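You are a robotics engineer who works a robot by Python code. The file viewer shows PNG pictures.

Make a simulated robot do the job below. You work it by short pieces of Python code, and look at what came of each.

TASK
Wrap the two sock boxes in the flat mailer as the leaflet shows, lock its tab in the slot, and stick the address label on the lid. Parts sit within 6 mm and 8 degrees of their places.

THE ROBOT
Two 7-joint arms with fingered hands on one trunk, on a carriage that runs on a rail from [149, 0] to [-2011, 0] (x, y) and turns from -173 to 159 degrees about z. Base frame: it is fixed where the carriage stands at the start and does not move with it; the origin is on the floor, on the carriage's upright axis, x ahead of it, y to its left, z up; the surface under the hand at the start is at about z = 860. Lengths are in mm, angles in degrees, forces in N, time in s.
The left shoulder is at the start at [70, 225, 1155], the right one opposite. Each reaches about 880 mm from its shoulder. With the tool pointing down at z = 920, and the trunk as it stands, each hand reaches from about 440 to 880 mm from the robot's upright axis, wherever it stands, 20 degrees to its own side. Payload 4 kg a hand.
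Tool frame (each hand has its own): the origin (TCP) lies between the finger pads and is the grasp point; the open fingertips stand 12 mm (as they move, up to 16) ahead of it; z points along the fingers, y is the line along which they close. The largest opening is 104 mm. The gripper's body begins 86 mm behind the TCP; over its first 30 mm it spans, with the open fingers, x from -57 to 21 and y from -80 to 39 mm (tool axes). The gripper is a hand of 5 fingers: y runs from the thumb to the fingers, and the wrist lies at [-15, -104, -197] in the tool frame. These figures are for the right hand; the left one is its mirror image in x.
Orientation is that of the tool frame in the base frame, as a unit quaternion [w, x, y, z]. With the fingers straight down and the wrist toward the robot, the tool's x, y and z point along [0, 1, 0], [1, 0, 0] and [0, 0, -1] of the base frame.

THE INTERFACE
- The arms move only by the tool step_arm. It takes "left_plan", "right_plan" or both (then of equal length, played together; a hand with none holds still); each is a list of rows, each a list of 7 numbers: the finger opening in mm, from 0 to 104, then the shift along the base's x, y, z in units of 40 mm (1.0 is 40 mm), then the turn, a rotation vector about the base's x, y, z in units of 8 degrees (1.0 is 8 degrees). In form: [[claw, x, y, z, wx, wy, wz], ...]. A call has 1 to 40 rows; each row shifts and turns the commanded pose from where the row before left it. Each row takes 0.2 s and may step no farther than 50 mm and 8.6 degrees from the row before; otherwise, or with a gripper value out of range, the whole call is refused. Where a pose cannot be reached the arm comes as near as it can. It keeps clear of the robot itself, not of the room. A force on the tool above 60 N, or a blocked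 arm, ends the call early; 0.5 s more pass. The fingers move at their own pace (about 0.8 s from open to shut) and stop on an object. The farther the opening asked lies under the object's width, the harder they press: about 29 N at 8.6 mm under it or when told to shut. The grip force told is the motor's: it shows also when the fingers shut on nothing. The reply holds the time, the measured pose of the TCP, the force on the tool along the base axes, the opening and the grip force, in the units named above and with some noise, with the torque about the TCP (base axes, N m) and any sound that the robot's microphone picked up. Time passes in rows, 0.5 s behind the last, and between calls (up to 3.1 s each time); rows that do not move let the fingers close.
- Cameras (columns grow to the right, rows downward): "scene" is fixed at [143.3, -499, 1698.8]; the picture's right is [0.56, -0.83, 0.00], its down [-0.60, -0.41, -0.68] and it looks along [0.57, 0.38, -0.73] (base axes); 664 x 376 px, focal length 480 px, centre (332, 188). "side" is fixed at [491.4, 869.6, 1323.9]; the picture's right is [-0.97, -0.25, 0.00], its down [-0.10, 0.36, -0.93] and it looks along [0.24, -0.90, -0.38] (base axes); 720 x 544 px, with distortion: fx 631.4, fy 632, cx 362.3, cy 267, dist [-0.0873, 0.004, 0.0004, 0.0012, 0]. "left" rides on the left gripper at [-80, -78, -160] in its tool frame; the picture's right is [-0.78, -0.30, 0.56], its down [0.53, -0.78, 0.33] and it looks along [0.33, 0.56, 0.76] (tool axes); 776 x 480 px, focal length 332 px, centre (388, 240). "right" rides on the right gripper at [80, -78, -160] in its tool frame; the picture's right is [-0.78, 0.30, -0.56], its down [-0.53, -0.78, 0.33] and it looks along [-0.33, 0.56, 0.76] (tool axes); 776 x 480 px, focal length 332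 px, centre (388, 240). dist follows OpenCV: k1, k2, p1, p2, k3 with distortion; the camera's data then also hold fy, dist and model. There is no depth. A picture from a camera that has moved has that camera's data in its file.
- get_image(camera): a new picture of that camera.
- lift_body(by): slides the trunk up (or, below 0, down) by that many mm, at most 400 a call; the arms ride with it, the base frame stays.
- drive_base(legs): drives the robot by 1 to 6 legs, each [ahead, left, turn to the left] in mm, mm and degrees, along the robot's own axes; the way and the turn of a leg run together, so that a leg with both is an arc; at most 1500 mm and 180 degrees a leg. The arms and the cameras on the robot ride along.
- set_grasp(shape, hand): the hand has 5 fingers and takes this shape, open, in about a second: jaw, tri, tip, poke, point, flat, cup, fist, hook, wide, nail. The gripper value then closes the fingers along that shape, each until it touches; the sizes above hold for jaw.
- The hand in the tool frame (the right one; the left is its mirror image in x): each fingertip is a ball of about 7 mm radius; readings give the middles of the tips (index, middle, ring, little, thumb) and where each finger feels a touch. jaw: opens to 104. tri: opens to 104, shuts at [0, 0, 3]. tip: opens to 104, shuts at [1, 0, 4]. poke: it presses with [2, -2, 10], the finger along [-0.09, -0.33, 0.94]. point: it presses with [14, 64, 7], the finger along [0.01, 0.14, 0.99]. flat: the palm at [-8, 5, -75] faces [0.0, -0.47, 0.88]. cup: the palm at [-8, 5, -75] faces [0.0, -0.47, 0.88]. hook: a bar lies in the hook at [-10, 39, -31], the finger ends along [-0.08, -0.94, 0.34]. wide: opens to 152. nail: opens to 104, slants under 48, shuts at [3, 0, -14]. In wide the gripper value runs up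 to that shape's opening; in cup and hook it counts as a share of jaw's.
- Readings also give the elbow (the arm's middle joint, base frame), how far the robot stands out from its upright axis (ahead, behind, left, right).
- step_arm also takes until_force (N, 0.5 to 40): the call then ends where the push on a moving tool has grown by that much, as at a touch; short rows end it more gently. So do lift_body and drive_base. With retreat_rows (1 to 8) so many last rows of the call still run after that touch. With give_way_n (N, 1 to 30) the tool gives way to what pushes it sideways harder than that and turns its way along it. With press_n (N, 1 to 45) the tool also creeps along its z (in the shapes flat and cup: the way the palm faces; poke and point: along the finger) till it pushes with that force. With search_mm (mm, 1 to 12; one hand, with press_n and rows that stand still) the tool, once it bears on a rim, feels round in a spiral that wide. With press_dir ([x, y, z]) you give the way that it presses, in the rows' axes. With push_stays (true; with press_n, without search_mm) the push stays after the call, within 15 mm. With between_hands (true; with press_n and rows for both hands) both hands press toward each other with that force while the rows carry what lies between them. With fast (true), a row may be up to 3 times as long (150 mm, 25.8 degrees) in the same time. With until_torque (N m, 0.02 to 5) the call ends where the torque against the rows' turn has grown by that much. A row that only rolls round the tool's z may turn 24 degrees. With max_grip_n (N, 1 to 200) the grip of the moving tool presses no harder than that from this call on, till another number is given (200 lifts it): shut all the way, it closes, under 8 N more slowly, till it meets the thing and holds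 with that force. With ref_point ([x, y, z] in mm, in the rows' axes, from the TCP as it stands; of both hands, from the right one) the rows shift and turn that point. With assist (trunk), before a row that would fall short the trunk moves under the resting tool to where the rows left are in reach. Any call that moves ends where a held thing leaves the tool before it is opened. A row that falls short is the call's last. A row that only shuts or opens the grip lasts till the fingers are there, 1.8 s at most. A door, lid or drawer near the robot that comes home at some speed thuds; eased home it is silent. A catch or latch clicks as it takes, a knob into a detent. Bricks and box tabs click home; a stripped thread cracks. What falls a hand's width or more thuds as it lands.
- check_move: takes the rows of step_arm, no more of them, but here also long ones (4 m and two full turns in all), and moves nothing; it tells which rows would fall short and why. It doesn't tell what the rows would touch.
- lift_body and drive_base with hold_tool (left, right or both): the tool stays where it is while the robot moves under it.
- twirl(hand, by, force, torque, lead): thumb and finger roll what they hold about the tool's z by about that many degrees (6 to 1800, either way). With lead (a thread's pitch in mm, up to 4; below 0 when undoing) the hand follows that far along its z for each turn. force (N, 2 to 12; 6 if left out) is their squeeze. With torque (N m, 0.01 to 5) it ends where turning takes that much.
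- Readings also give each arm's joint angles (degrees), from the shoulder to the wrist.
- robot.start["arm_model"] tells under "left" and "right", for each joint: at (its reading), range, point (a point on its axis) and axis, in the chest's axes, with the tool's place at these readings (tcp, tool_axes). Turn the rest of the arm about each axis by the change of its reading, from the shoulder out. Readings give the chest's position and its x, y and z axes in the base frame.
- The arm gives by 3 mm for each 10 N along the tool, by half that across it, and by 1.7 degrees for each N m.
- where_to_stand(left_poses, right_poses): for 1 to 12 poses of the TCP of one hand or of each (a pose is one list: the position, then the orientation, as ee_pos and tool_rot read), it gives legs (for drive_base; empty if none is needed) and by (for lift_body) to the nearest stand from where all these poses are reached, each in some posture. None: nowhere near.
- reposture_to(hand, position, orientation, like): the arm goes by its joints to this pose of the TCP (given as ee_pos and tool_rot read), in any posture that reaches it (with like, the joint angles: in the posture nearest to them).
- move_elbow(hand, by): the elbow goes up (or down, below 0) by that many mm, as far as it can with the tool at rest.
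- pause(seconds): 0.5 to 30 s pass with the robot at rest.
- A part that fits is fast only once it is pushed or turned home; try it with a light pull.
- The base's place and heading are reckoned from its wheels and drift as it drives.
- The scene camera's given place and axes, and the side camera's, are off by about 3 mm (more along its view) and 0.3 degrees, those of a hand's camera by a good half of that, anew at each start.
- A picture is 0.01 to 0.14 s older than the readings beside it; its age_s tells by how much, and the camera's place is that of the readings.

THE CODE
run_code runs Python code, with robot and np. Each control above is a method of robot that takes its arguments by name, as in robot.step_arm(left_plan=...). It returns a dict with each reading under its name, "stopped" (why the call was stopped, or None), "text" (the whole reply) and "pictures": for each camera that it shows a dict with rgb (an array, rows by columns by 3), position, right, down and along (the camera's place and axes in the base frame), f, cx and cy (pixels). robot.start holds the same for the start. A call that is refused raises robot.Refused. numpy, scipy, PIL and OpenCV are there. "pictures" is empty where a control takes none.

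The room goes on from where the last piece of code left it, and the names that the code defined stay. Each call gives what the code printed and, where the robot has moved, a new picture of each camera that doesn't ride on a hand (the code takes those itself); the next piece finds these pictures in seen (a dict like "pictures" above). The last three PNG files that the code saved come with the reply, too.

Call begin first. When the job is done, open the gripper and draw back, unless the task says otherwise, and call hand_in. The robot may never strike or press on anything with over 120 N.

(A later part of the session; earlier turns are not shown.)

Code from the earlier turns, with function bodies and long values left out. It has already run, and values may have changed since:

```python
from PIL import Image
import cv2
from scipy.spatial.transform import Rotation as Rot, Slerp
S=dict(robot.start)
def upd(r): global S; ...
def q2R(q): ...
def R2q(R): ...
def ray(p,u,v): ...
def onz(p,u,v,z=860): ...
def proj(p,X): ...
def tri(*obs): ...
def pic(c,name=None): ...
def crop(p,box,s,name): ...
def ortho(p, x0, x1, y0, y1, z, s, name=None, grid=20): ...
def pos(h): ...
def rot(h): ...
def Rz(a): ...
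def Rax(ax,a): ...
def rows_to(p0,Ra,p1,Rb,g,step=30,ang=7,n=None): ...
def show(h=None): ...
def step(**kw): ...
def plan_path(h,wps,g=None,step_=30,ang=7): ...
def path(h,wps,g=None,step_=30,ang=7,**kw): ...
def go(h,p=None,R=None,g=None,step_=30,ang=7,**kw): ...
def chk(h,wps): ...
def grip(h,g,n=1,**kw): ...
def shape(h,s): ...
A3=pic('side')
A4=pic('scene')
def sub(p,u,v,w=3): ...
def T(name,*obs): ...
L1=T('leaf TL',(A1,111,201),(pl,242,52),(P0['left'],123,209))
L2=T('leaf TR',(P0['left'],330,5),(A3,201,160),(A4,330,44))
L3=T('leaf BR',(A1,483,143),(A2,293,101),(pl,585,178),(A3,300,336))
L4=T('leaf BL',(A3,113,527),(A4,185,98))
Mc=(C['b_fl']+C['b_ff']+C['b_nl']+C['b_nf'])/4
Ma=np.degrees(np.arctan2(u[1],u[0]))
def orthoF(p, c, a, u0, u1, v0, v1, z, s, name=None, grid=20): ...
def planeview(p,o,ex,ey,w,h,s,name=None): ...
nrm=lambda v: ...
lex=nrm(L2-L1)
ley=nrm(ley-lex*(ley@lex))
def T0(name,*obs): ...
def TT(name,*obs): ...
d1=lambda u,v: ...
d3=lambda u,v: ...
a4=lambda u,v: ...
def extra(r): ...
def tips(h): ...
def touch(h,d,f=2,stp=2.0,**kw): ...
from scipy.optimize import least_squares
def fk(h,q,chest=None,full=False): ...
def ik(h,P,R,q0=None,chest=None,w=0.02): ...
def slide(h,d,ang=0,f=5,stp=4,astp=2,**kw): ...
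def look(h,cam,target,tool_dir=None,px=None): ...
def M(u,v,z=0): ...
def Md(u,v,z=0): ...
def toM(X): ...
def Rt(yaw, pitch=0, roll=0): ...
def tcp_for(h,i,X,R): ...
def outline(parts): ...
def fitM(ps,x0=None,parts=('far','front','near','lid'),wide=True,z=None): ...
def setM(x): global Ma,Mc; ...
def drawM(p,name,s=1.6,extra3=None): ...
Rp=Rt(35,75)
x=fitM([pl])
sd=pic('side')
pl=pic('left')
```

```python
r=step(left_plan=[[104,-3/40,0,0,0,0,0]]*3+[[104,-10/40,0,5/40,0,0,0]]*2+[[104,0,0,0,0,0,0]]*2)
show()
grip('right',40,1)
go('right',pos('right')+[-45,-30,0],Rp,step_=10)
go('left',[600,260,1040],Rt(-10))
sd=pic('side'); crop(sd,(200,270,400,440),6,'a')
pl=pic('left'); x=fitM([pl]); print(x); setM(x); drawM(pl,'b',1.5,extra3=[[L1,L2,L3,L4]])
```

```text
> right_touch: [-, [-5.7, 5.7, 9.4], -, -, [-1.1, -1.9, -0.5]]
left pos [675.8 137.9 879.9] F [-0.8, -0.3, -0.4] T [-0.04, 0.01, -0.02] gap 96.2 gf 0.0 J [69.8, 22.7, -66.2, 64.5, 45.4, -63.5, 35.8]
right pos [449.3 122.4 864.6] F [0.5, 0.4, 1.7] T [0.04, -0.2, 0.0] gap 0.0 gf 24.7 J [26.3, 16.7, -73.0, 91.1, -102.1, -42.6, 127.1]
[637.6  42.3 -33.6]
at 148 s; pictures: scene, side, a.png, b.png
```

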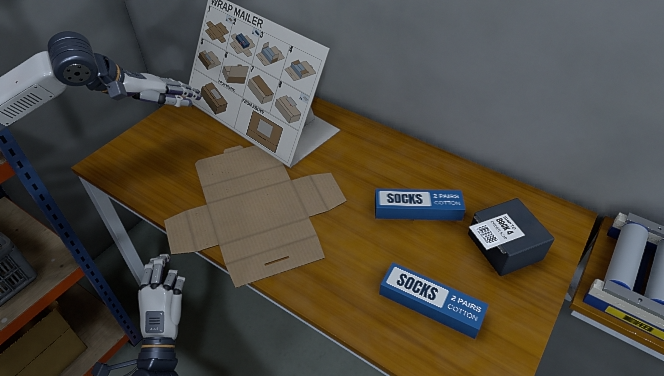

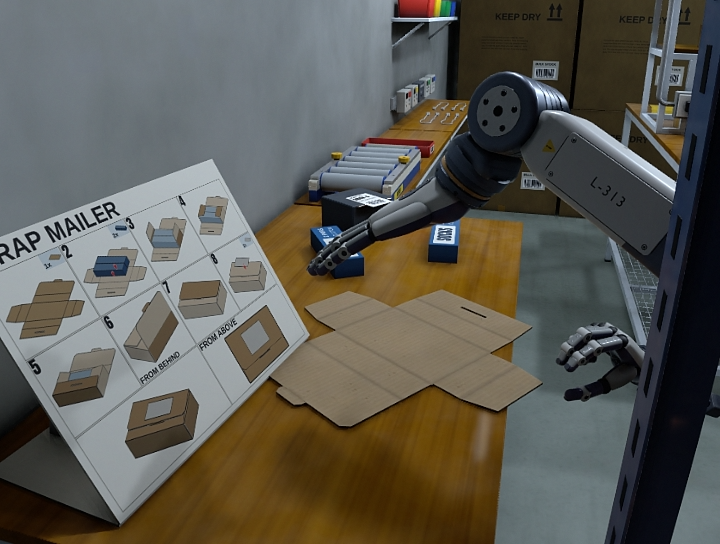

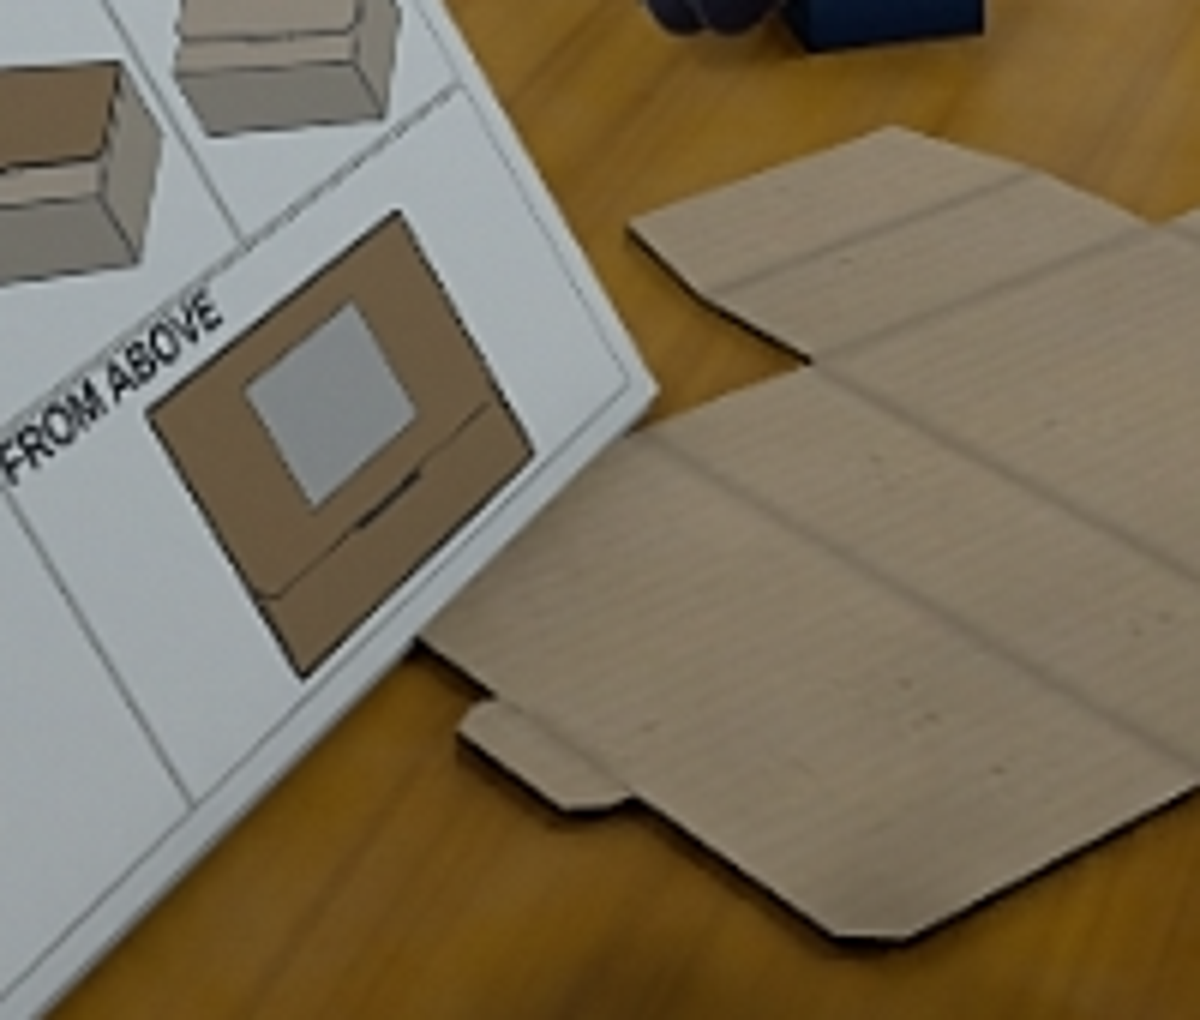

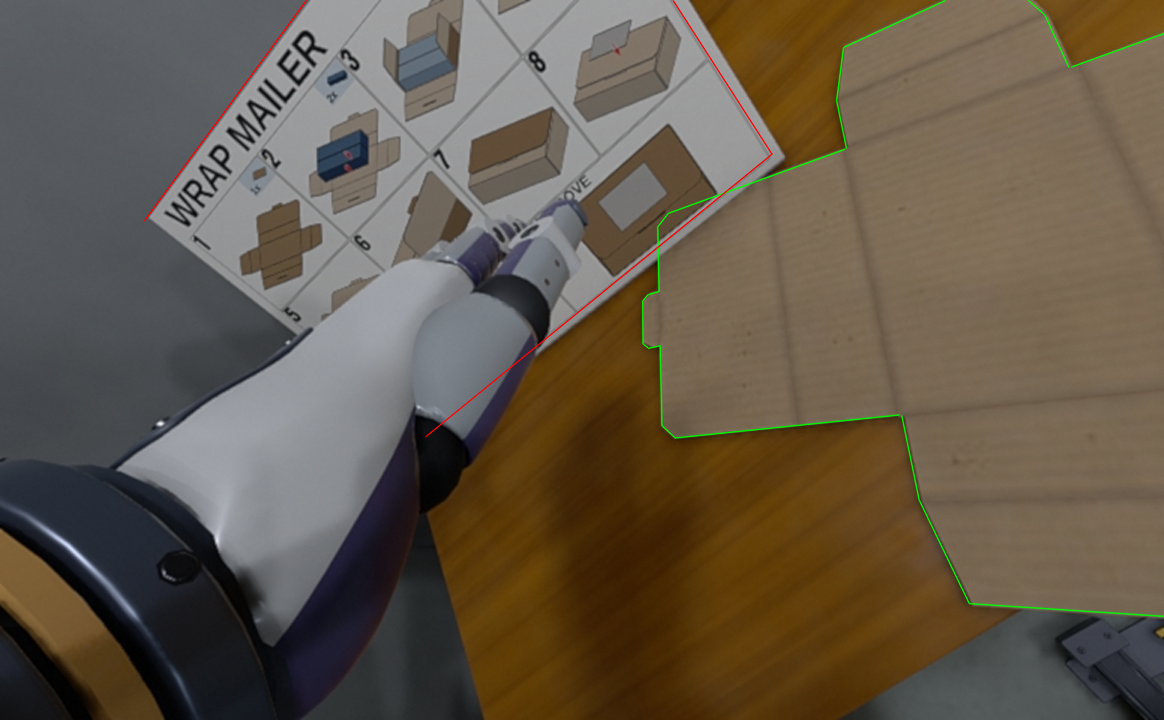

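```python
path('right',[([400,30,930],Rp),([420,-80,1020],Rt(30,35)),([520,-200,1080],Rt(30,10))],step_=20,ang=5)
show('right')
go('left',[520,280,1080],Rt(-10))
ch=(np.array([120,0,1155.]),np.eye(3))
for P,yaw,pit in [([870,-20,960],60,40),([880,-20,950],70,45),([860,-30,950],50,35)]:
    R=Rt(yaw,pit); q,e,m=ik('right',np.array(P,float),R,[70,30,-60,70,60,-50,0],chest=ch); print(q,round(e,1),round(m),'cam',P+R@np.array([80,-78,-160]),'wrist',P+R@np.array([-15,-104,-197]),fk('right',q,ch,full=True)[2][3])
```

```text
right pos [ 518.1 -196.8 1079. ] F [-0.3, -0.3, -0.3] T [0.0, 0.01, 0.01] gap 40.5 gf 0.1 J [84.2, 56.8, -65.1, 107.7, 76.6, -65.5, 21.1]
[ 56.4  13.5 -32.1  56.6  93.7 -49.3 -58.8] 0.0 36 cam [ 719.4 -120.8 1032.4] wrist [ 779.8 -206.2 1044.1] [ 476.8 -294.   984.7]
[ 63.3   5.4 -20.1  31.4 100.2 -65.1 -83.2] 0.0 28 cam [ 747.3 -150.8 1008. ] wrist [ 821.3 -225.1 1015.8] [ 501.4 -250.1 1019.2]
[ 56.   21.4 -44.4  69.8  80.5 -37.6 -32.9] 0.0 44 cam [ 698.7  -97.8 1036.3] wrist [ 744.1 -191.5 1051.7] [ 464.7 -335.9  986.8]
at 154 s; pictures: scene, side
```

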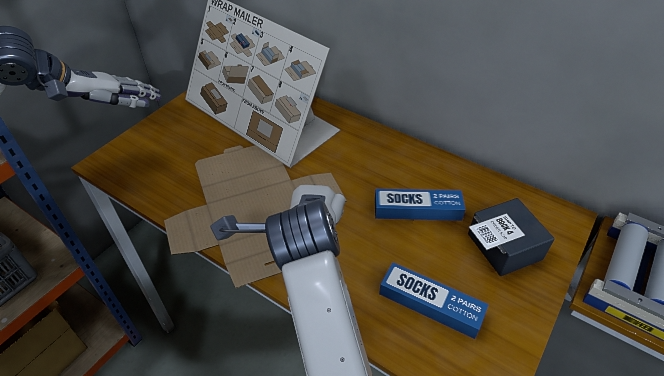

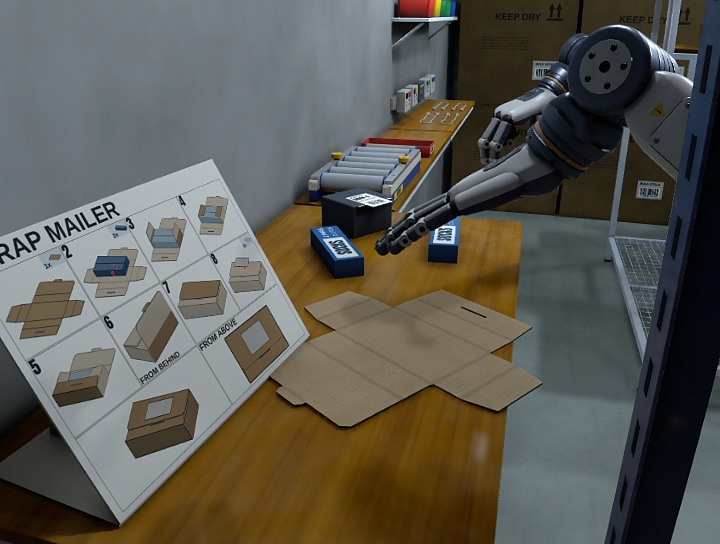

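```python
shape('right','flat')
Rf=Rt(35,26)
palm=np.array([-8,5,-75.])
Pp=np.array([545,135,863.])-Rf@palm
print(Pp,ik('right',Pp,Rf))
print('tips',Pp+np.array(S['right_fingertips'])@Rf.T,'cam',Pp+Rf@np.array([80,-78,-160]))
go('left',[640,300,1060],Rt(0,10))
path('right',[(Pp+[0,-60,140],Rf),(Pp+[0,0,40],Rf)])
touch('right',[0,0,-45],3,1.5)
print(tips('right'), pos('right')+rot('right')@palm)
```

```text
[563.7 157.8 793.4] (array([ 52. ,   5.6, -75.4,  74.2,   5.7, -37.6,  53. ]), np.float64(0.0010399411756390623), np.float64(28.60723880120959))
tips [[618.8 210.1 853.8]
 [637.5 197.3 847.9]
 [642.6 172.7 846.5]
 [636.1 138.9 849.9]
 [559.9 212.  859.8]] cam [402.9 142.9 903. ]
   > right_touch: [[6.9, 93.7, -16.8], -, -, -, -]
   > stopped in row 22 (right hand): the force on the tool changed by as much as was asked; the commanded pose now lies on the row's line, as far along as the tool got
touch: stopped in row 22 (right hand): the force on the tool changed by as much as was asked; the commanded pose now lies on the row's line, as far along as the tool got [564.4 156.2 805.7] F [-0.2, -0.4, 0.5]
[[618.6 208.9 866.5]
 [641.2 196.8 870.6]
 [646.4 173.3 871.5]
 [637.2 140.5 871.2]
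 [565.8 206.3 873.2]] [545.4 133.5 875.2]
at 165 s; pictures: scene, side
```

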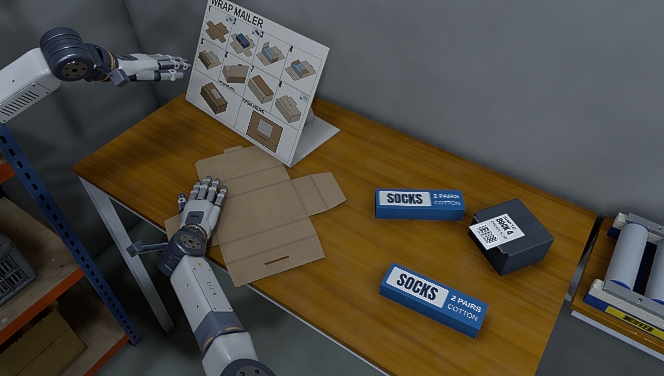

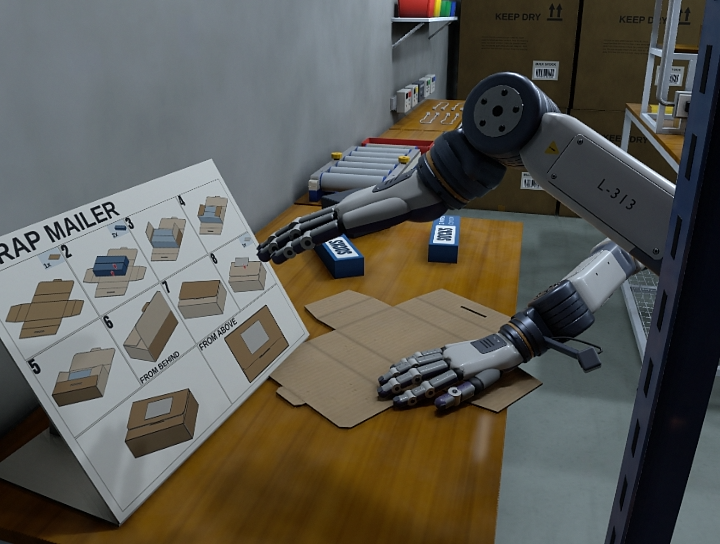

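```python
go('right',pos('right')+[0,0,22],Rf,step_=10)
go('right',pos('right')+[22,-30,0],Rt(28,27),step_=10)
r=step(right_plan=[[104,0,0,-3/40,0,0,0]]*6)
r=step(right_plan=[[104,0,0,0,0,0,0]]*12,press_n=25,press_dir=[0,0,-1],push_stays=True)
show('right'); print(tips('right'), pos('right')+rot('right')@palm, S['right_mean force'])
Rl=Rt(10,18)
Pl=tcp_for('left',1,[800,280,886],Rl); print(Pl,ik('left',Pl,Rl))
chk('left',[(Pl+[-30,0,60],Rl),(Pl+[-10,0,0],Rl),(Pl+[40,0,0],Rl)])
```

```text
> right_still pressing with: 25
   > right_touch: [[11.8, 94.1, -19.9], [-11.4, 104.4, -13.7], [-33.2, 95.2, -20.7], [-55.2, 73.9, -32.9], [20.9, -1.8, -69.6]]
right pos [586.4 129.7 800.3] F [0.8, -1.8, 23.3] T [0.29, 0.19, 0.13] gap 0.2 gf 0.1 J [51.2, 6.8, -73.6, 73.3, -1.0, -39.0, 60.2]
[[645.6 174.3 868.4]
 [664.9 160.  868.6]
 [668.9 135.8 867.4]
 [657.  104.  867.4]
 [591.7 178.1 869.3]] [563.3 107.1 868.6] [0.13, -1.68, 18.78]
[708.5 252.  835.2] (array([ 54.8,  28.2, -53.8,  65.6,  15.6, -50.5,  51.1]), np.float64(0.00024002819253919917), np.float64(51.16931026791721))
every row is in reach
left fingertips at the last pose, as now bent (base frame): [[837.0, 256.0, 884.0], [844.0, 281.0, 883.0], [830.0, 300.0, 884.0], [802.0, 318.0, 889.0], [798.0, 221.0, 894.0]]
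at 172 s; pictures: scene, side
```

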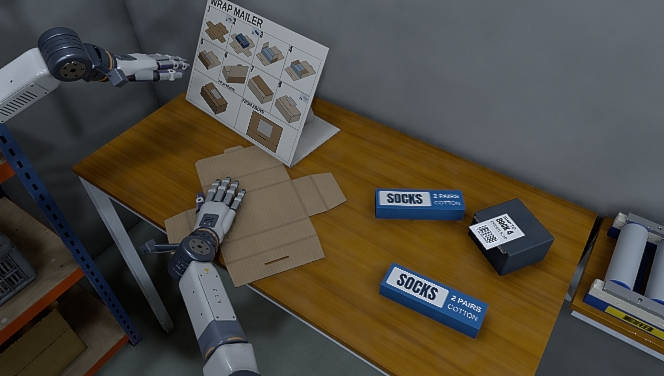

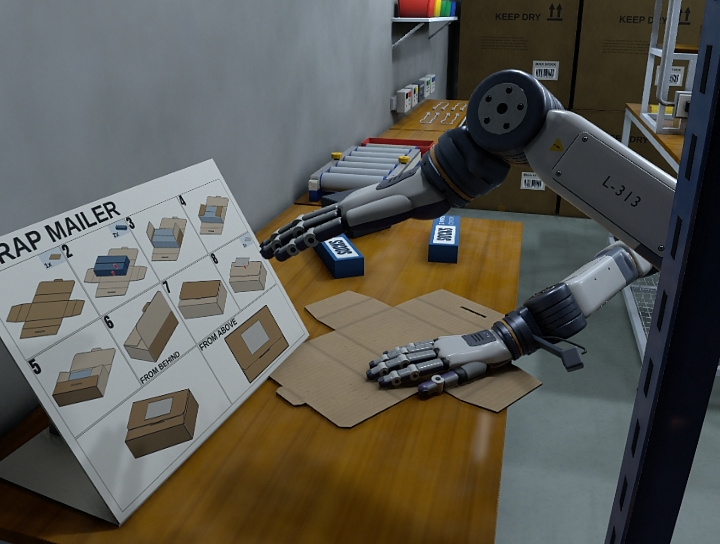

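```python
path('left',[(Pl+[-30,0,60],Rl),(Pl+[-8,0,0],Rl)],step_=20,ang=5)
s0=pic('side')
touch('left',[25,5,0],2,1.5)
def push(d,n,lim=28):
    for k in range(n):
        r=step(left_plan=[[104]+list(np.array(d)/40.)+[0,0,0]]+[[104,0,0,0,0,0,0]]*2)
        print(pos('left'),S['left_mean force'],pos('right'),S['right_mean force'])
        if np.linalg.norm(S['left_mean force'])>lim or r['stopped']: break
push([3,0.8,0],6,24)
pl=pic('left','a')
```

```text
> right_still pressing with: 25
   > right_touch: [[10.8, 93.5, -20.0], [-10.9, 103.2, -15.2], [-33.8, 95.9, -19.9], [-54.5, 72.0, -31.8], [21.2, -0.5, -70.2]]
   > right_still pressing with: 25
   > right_touch: [[10.9, 93.0, -18.6], [-11.0, 103.0, -15.3], [-33.0, 94.5, -21.0], [-54.8, 73.0, -32.2], [20.6, -0.3, -70.2]]
   > stopped in row 16 (left hand): the force on the tool changed by as much as was asked; the commanded pose now lies on the row's line, as far along as the tool got
touch: stopped in row 16 (left hand): the force on the tool changed by as much as was asked; the commanded pose now lies on the row's line, as far along as the tool got [723.2 258.6 831.2] F [0.4, -0.6, -0.2]
   > left_touch: [-, [7.1, 113.2, -17.7], -, -, -]
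   > right_still pressing with: 25
   > right_touch: [[11.3, 93.0, -20.0], [-11.0, 103.6, -15.0], [-32.9, 95.2, -20.1], [-55.4, 72.7, -32.1], [20.8, -0.6, -69.7]]
[726.3 257.7 834.4] [-5.35, -0.12, 1.15] [586.6 129.6 800.5] [2.93, -1.4, 23.31]
   > left_touch: [-, [6.7, 112.6, -17.2], -, -, -]
   > right_still pressing with: 25
   > right_touch: [[11.7, 93.9, -20.1], [-11.3, 104.5, -14.9], [-33.8, 96.4, -20.0], [-55.5, 72.9, -32.0], [20.0, -1.0, -70.3]]
[729.2 258.1 835.7] [-9.85, -0.63, 2.96] [586.2 129.7 800.6] [4.44, -0.63, 23.02]
   > left_touch: [-, [7.3, 113.1, -19.0], -, -, -]
   > right_still pressing with: 25
   > right_touch: [[12.9, 93.5, -20.0], [-9.8, 103.8, -14.4], [-32.2, 94.7, -19.1], [-54.7, 73.7, -32.0], [21.6, -1.3, -69.8]]
[731.8 259.8 836. ] [-11.34, -0.72, 2.71] [586.5 129.7 800.9] [5.18, -0.8, 24.9]
   > left_touch: [-, [7.1, 114.9, -20.3], -, -, -]
   > right_still pressing with: 25
   > right_touch: [[12.9, 92.8, -19.9], [-10.6, 104.1, -14.9], [-32.8, 94.7, -20.0], [-55.1, 72.8, -31.9], [22.8, 0.2, -68.7]]
[734.  258.8 837.1] [-14.24, -1.05, 4.16] [586.5 129.5 801.2] [7.54, 0.01, 24.1]
   > left_touch: [-, [5.5, 115.0, -18.1], -, -, -]
   > right_still pressing with: 25
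   > right_touch: [[10.9, 94.0, -20.4], [-11.0, 103.9, -14.8], [-32.6, 96.0, -20.1], [-54.7, 73.1, -32.3], [21.7, 0.1, -70.4]]
[736.9 259.8 838.8] [-17.88, -2.08, 5.49] [586.  129.8 800.9] [8.3, 1.68, 23.17]
   > left_touch: [-, [6.4, 114.3, -19.3], -, -, -]
   > right_still pressing with: 25
   > right_touch: [[12.1, 94.4, -19.7], [-11.1, 104.0, -15.9], [-32.7, 96.7, -20.4], [-55.5, 74.2, -32.7], [21.6, 1.1, -68.5]]
[739.4 259.7 837.7] [-20.88, -2.7, 6.59] [586.5 129.7 800.9] [10.98, 3.14, 24.39]
at 186 s; pictures: scene, side, a.png
```

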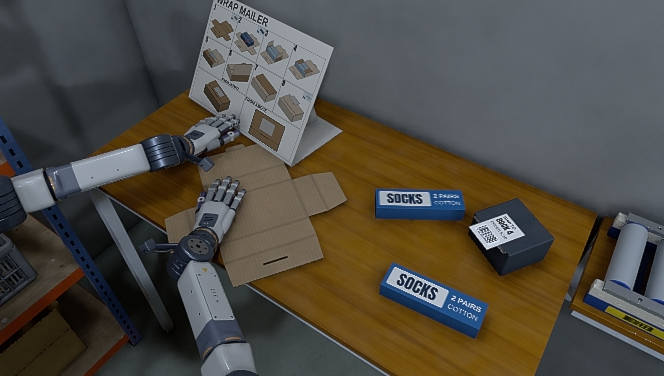

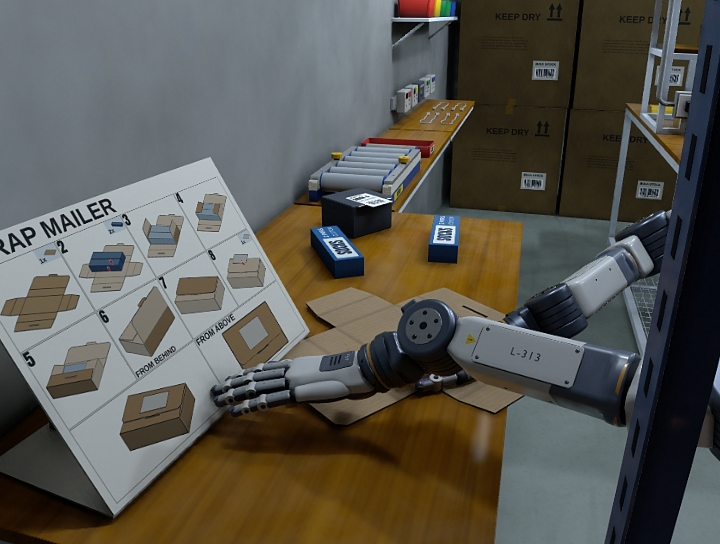

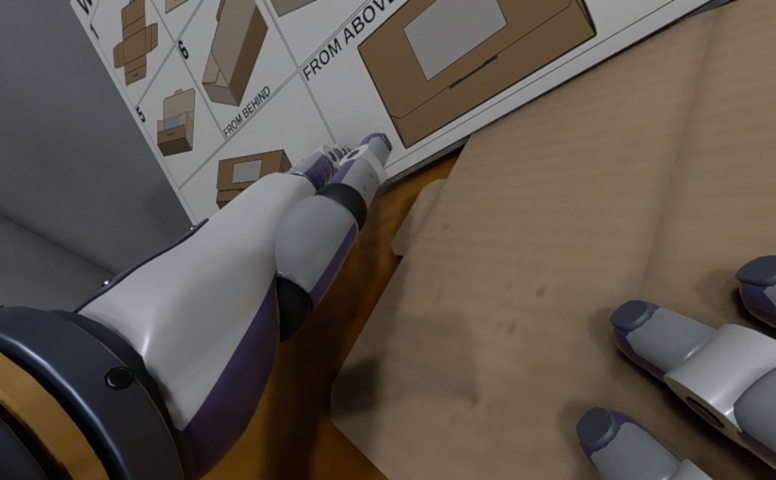

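```python
sd=pic('side'); sc=pic('scene')
def cmp(p,q,box,s,name):
    a=Image.fromarray(p['rgb']).crop(box);b=Image.fromarray(q['rgb']).crop(box)
    w,h=int(a.width*s),int(a.height*s); im=Image.new('RGB',(2*w,h)); im.paste(a.resize((w,h),Image.BICUBIC),(0,0)); im.paste(b.resize((w,h),Image.BICUBIC),(w,0)); im.save(name+'.png')
cmp(s0,sd,(0,400,180,544),4,'a')
cmp(s0,sd,(180,140,360,380),4,'b')
cmp(seen['scene'],sc,(170,20,350,180),4,'c')
crop(pl,(360,0,776,280),3,'c')
print(fitM([sc],parts=('far','front')),Mc,Ma)
```

```text
[638.9  40.8 -34. ] [637.6  42.3 864. ] -33.56031129656755
at 186 s; pictures: a.png, b.png, c.png
```

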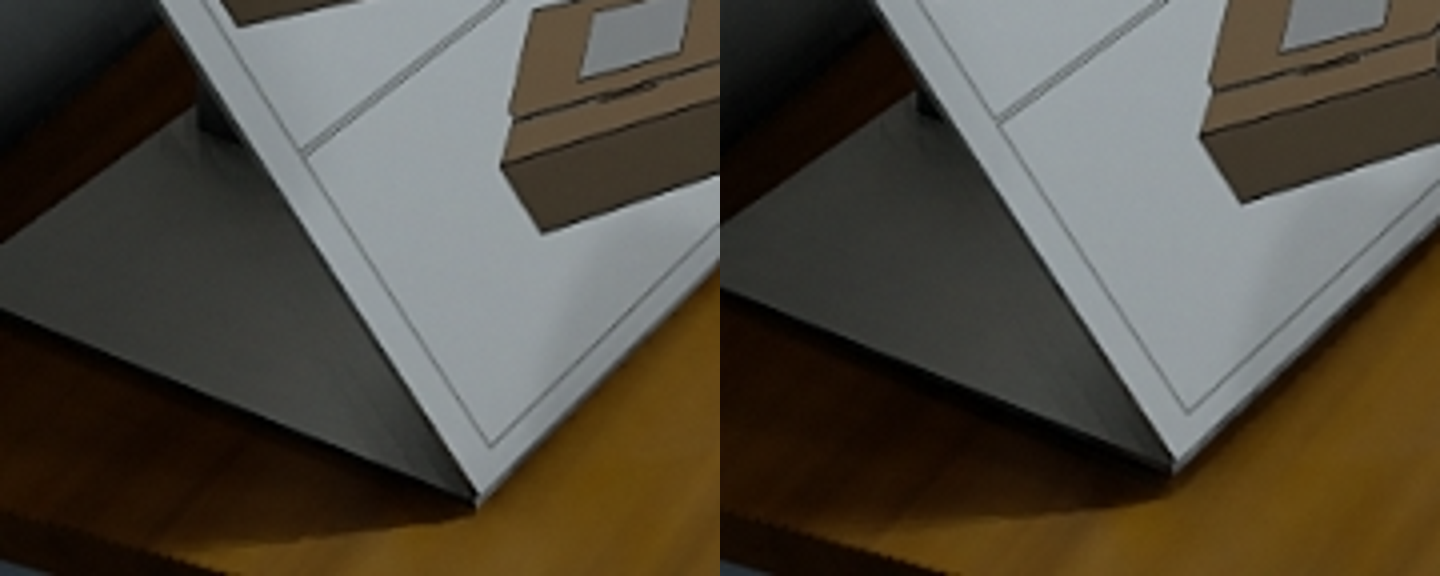

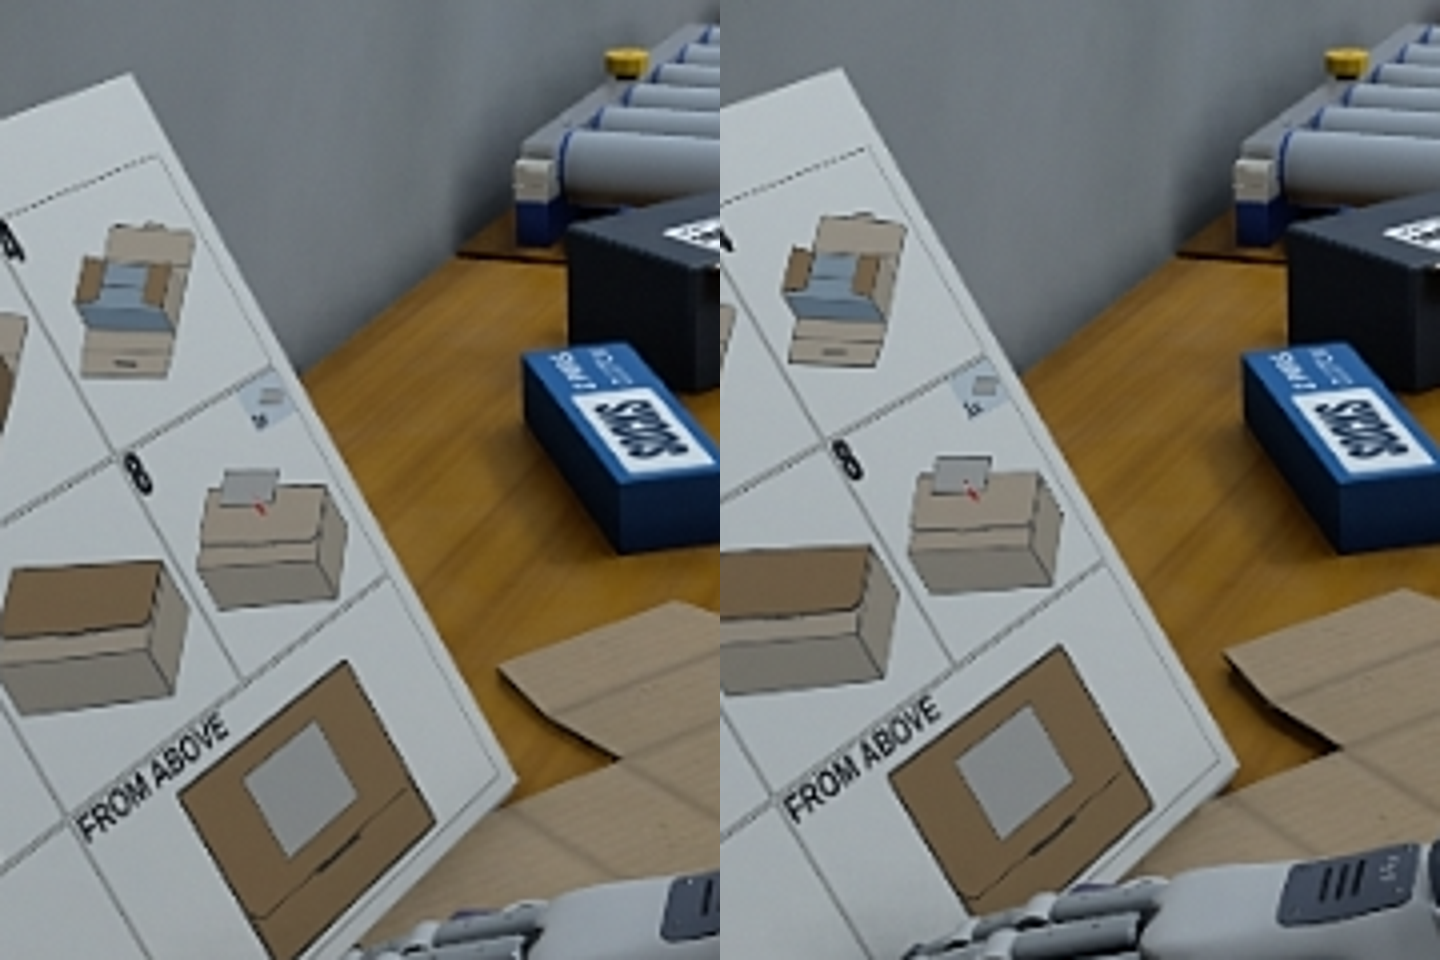

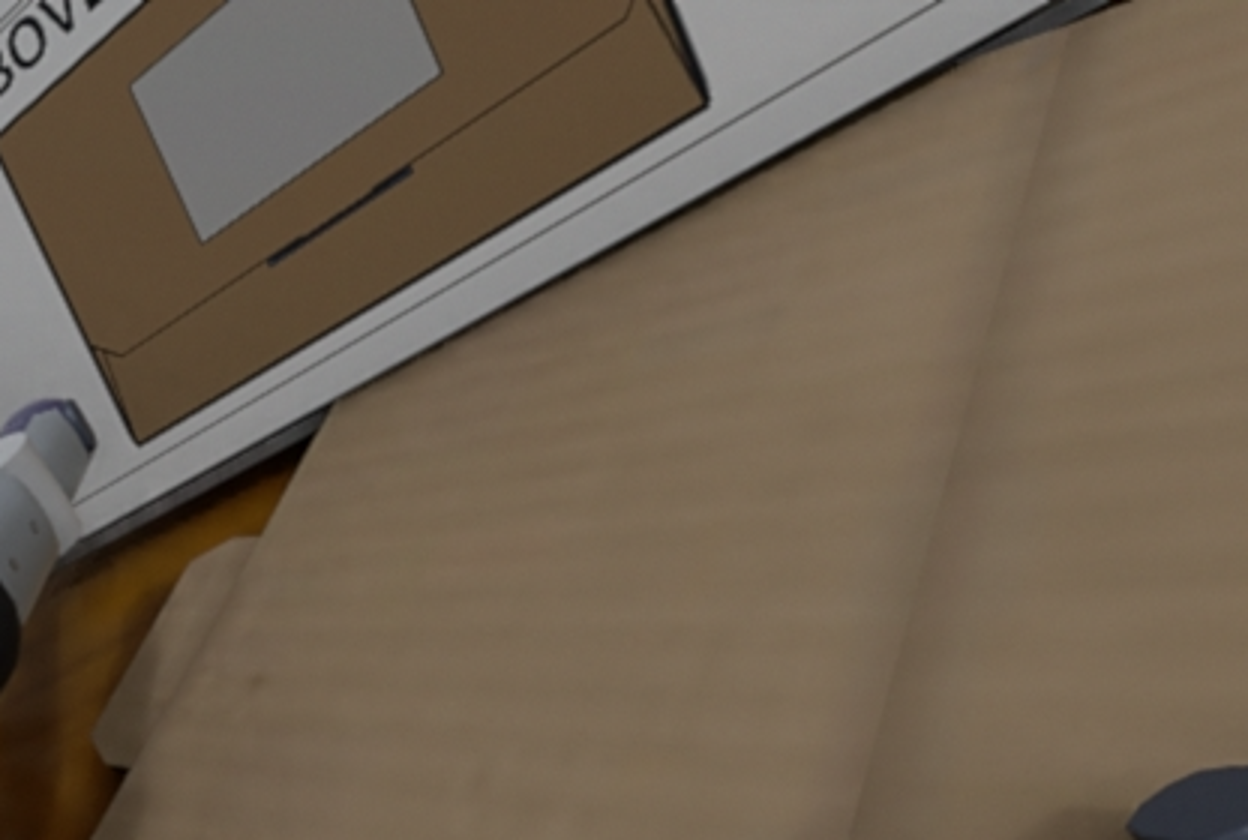

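```python
r=upd(robot.pause(seconds=1)); print(S['left_mean force'],S['left_wrist_torque'],S['right_mean force'],S['right_wrist_torque'])
F=np.array(S['left_mean force']); print('expected torque',np.cross(rot('left')@np.array([6.4,114.3,-19.3])/1000,F)*100,'(x100)')
def extra(r,touch=False):
    known=('time_s','left_ee','right_ee','left_tool','right_tool','left_wrist','right_wrist','left_finger_','right_finger_','left_shape','right_shape','left_fingertips','right_fingertips','left_joint','right_joint','left_elbow','right_elbow','trunk travel','robot x','stands out','chest','left joints allow','right joints allow','left_mean','right_mean')
    if not touch: known+=('left_touch','right_touch','left_still','right_still')
    for l in r['text'].split('\n'):
        if not l.startswith(known) and l.strip(): print('   >',l)
push([2,0.7,-2.5],5,32)
pl2=pic('left'); cmp(pl,pl2,(360,0,776,280),1.8,'c')
sd=pic('side'); cmp(s0,sd,(0,400,180,544),4,'a')
```

```text
[-16.69, -1.96, 5.51] [0.24, -1.57, 0.27] [8.15, 2.76, 24.53] [0.08, 0.24, -0.19]
expected torque [  24.6 -151.5   20.7] (x100)
[742.4 261.5 839.4] [-18.96, -1.43, 8.93] [586.2 129.8 801.3] [8.97, 2.26, 23.61]
[744.9 262.1 838.6] [-21.23, -1.67, 10.81] [586.2 129.3 801.6] [9.47, 2.56, 23.76]
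[745.3 260.2 838.3] [-23.76, -2.35, 11.63] [587.7 128.8 802.7] [11.2, 3.46, 24.36]
[747.5 260.1 837.4] [-26.06, -3.19, 13.57] [587.6 128.5 803. ] [12.32, 3.79, 23.94]
[750.8 258.5 834.8] [-25.38, -3.04, 15.28] [587.2 128.5 803. ] [11.73, 3.75, 23.54]
at 193 s; pictures: scene, side, c.png, a.png
```

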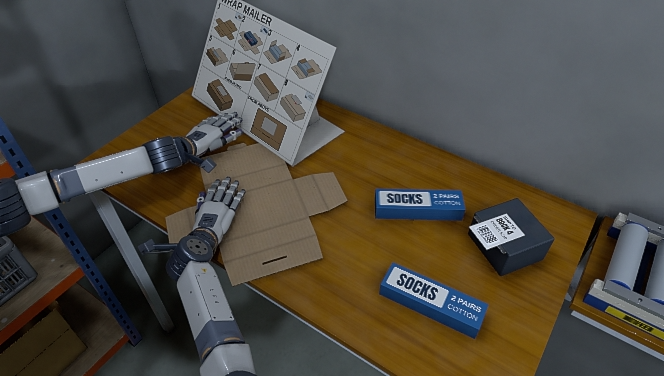

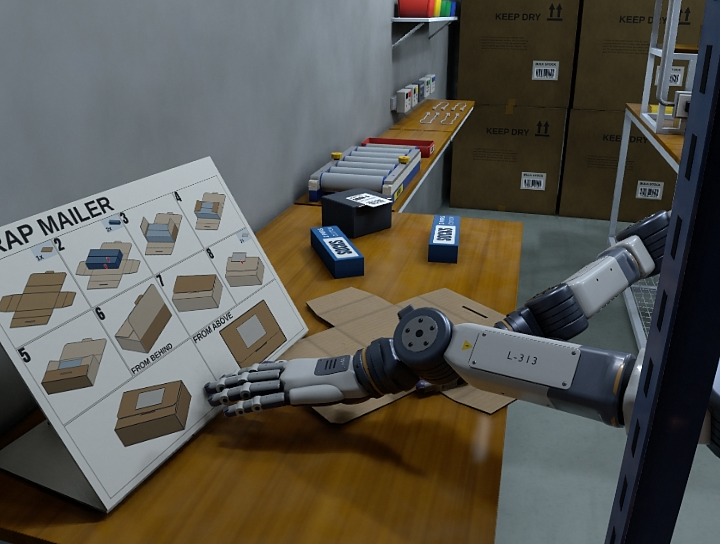

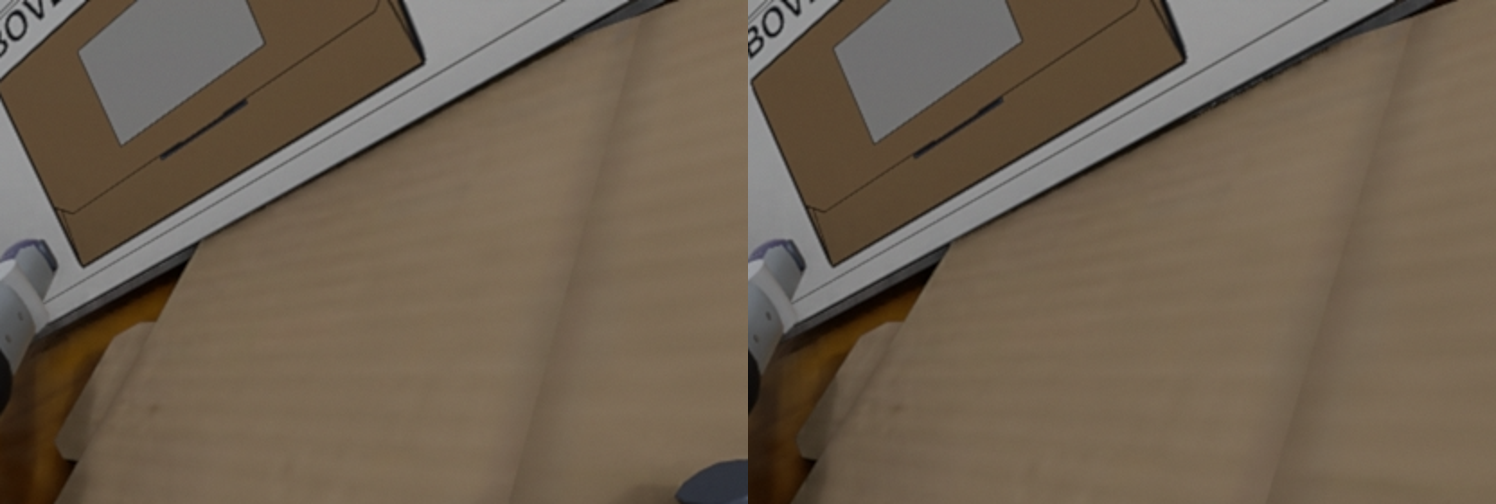

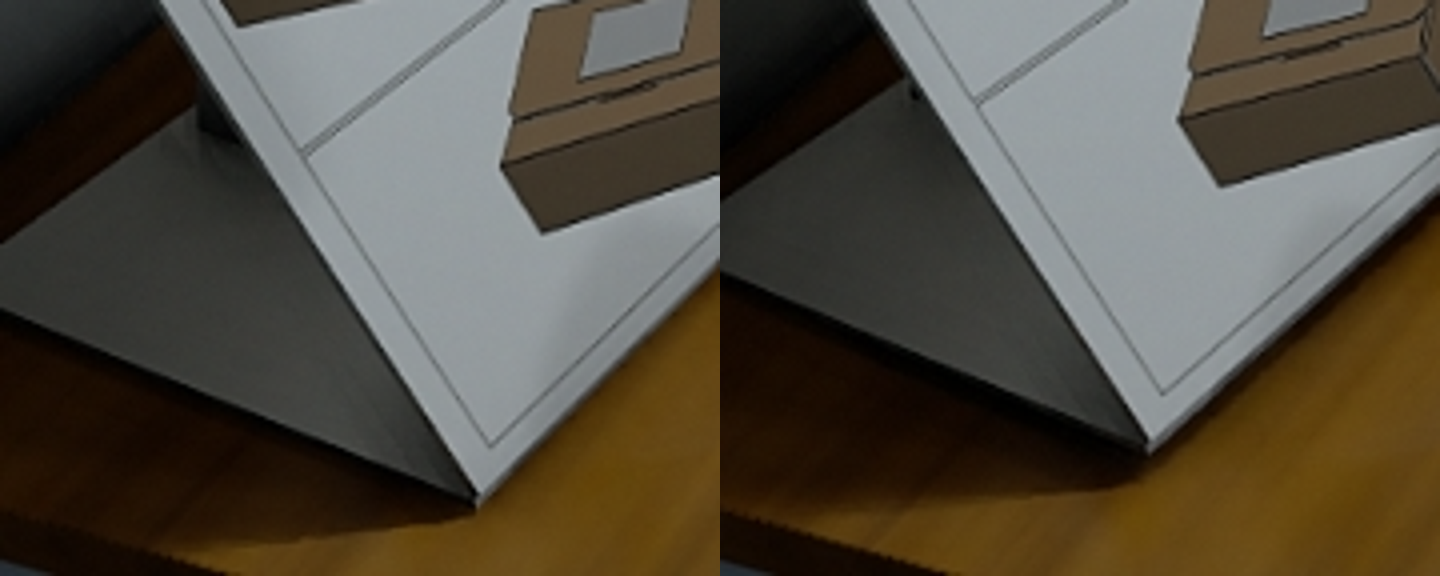

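```python
ln=np.cross(lex,ley); ln=ln*np.sign(-ln[0])
def onplane(p,u,v,o,n):
    c,d=ray(p,u,v); return c+d*((o-c)@n)/(d@n)
sift=cv2.SIFT_create(contrastThreshold=0.01)
def feats(p,mask=None):
    g=cv2.resize(cv2.cvtColor(p['rgb'],cv2.COLOR_RGB2GRAY),None,fx=2,fy=2,interpolation=cv2.INTER_CUBIC)
    k,d=sift.detectAndCompute(g,None); return (np.array([x.pt for x in k])+0.5)/2,d
Lo=(L1+L2+L3)/3
REF={}
for c,p in (('side',A3),('scene',A4)):
    k,d=feats(p); X=np.array([onplane(p,u,v,Lo,ln) for u,v in k]); a=(X-L1)@lex;b=(X-L1)@ley
    m=(a>5)&(a<412)&(b>5)&(b<298); REF[c]=(X[m],d[m])
def leafpose(ps):
    obs=[]
    for c,p in ps.items():
        k,d=feats(p); X,dr=REF[c]
        mm=cv2.BFMatcher().knnMatch(dr,d,k=2); g=[m for m,n in mm if m.distance<0.75*n.distance]
        obs.append((p,X[[m.queryIdx for m in g]],k[[m.trainIdx for m in g]]))
    tf=lambda x,X:(X-L3)@Rot.from_rotvec(np.radians(x[3:])).as_matrix().T+L3+x[:3]
    f=lambda x:np.concatenate([(proj(p,tf(x,X))-uv).ravel() for p,X,uv in obs])
    s=least_squares(f,np.zeros(6),loss='soft_l1',f_scale=1.); s=least_squares(f,s.x,loss='cauchy',f_scale=0.5)
    print('n',[len(o[1]) for o in obs],'shift BR',s.x[:3],'rot',np.round(s.x[3:],2).tolist(),'corners BR,BL,backR,backL',tf(s.x,np.array([L3,[841,487,866.5],[998,51,862],[1039,469,862]])).round(1).tolist())
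    return s.x
leafpose({'side':s0})
leafpose({'side':pic('side'),'scene':pic('scene')})
r=step(left_plan=[[104,-3/40,-1/40,1.5/40,0,0,0]]*8+[[104,-10/40,0,5/40,0,0,0]]*2+[[104,0,0,0,0,0,0]]*2); show()
leafpose({'side':pic('side'),'scene':pic('scene')})
pl3=pic('left'); crop(pl3,(360,0,776,280),3,'c')
```

```text
n [707] shift BR [-12.9  -3.8  -0.1] rot [-0.03, -0.34, -1.32] corners BR,BL,backR,backL [[786.8, 65.1, 866.4], [837.7, 482.1, 866.5], [984.7, 42.6, 863.1], [1035.3, 459.5, 863.2]]
n [734, 337] shift BR [-9.6 -9.6  5.5] rot [0.21, 1.62, -3.34] corners BR,BL,backR,backL [[790.0, 59.4, 872.0], [855.6, 474.3, 872.0], [986.8, 29.9, 861.8], [1052.0, 444.8, 861.8]]
left pos [709.5 256.8 843.6] F [-0.3, 0.6, 0.5] T [-0.01, 0.02, -0.01] gap 96.2 gf 0.1 J [59.8, 31.5, -63.1, 66.5, 20.3, -49.5, 56.0]
right pos [586.9 129.9 801.5] F [1.6, -0.8, 26.0] T [0.26, 0.13, -0.15] gap 95.9 gf 0.1 J [51.0, 6.6, -73.4, 73.4, -1.5, -39.5, 60.3]
n [651, 309] shift BR [-10.1  -9.4  -0.1] rot [-0.05, -0.36, -3.46] corners BR,BL,backR,backL [[789.6, 59.6, 866.4], [856.0, 474.3, 866.4], [986.5, 29.6, 863.2], [1052.6, 444.4, 863.2]]
at 196 s; pictures: scene, side, c.png
```

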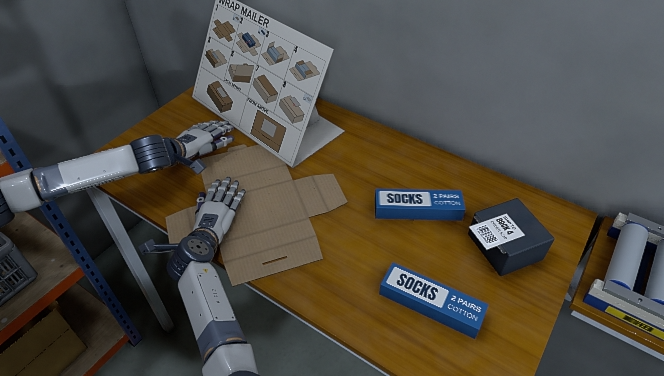

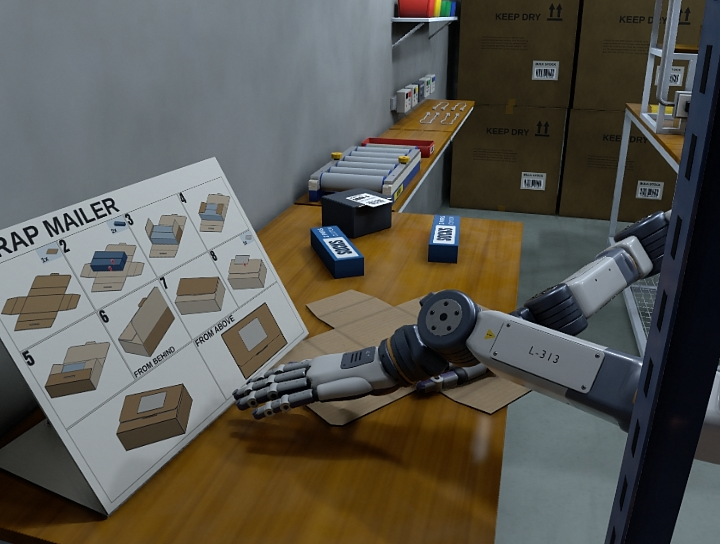

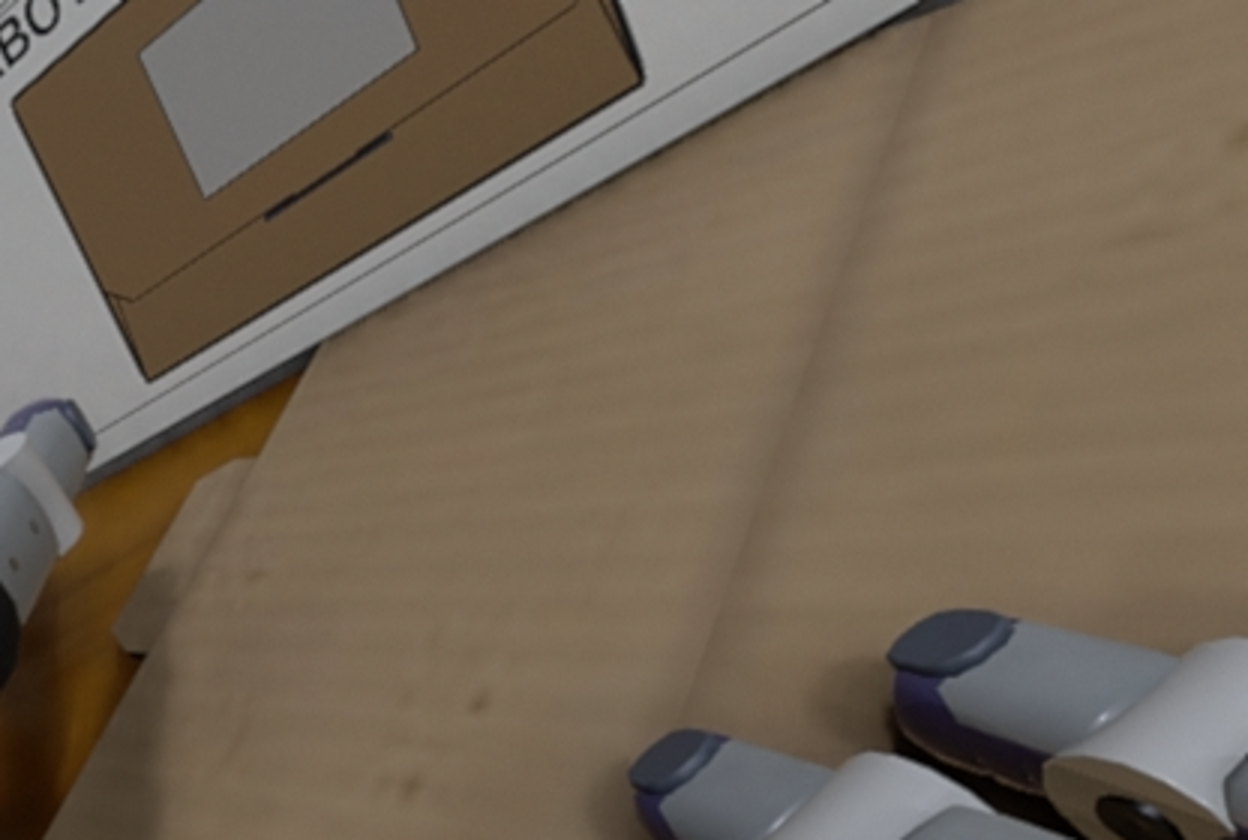

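```python
go('left',[600,280,1050],Rt(-10))
go('right',pos('right')+[0,0,60],Rt(28,20),step_=10)
go('right',[540,-160,1040],Rt(20))
pl=pic('left');pr=pic('right'); sc=pic('scene')
for p in (pl,pr,sc): print(fitM([p]))
setM(fitM([pl,pr]))
lx=leafpose({'side':pic('side'),'scene':sc})
def leafpts(x,X): return (np.array(X)-L3)@Rot.from_rotvec(np.radians(x[3:])).as_matrix().T+L3+x[:3]
print('leaf BR in mailer frame',toM(leafpts(lx,[L3])),'rel angle',lx[5]-(Ma+32.25))
Mc_,Ma_=Mc.copy(),Ma; setM([650.7,42,-32.25]); print('at start',toM(np.array([L3]))); Mc,Ma=Mc_,Ma_
drawM(pr,'a',1.4)
```

```text
pos err [-2.8 -0.6 -2.7]
  pos err [ -0.9  -2.6 -19.4]
[639.7  42.5 -35.8]
[637.9  43.5 -36. ]
[640.9  44.5 -36. ]
n [683, 321] shift BR [-9.6 -9.3 -0. ] rot [-0.01, -0.02, -3.46] corners BR,BL,backR,backL [[790.1, 59.7, 866.5], [856.6, 474.5, 866.4], [987.0, 29.8, 862.1], [1053.1, 444.6, 862.0]]
leaf BR in mailer frame [[113.  102.4 866.5]] rel angle 0.33418214850972694
at start [[111.6 102.3 866.5]]
at 203 s; pictures: scene, side, a.png
```

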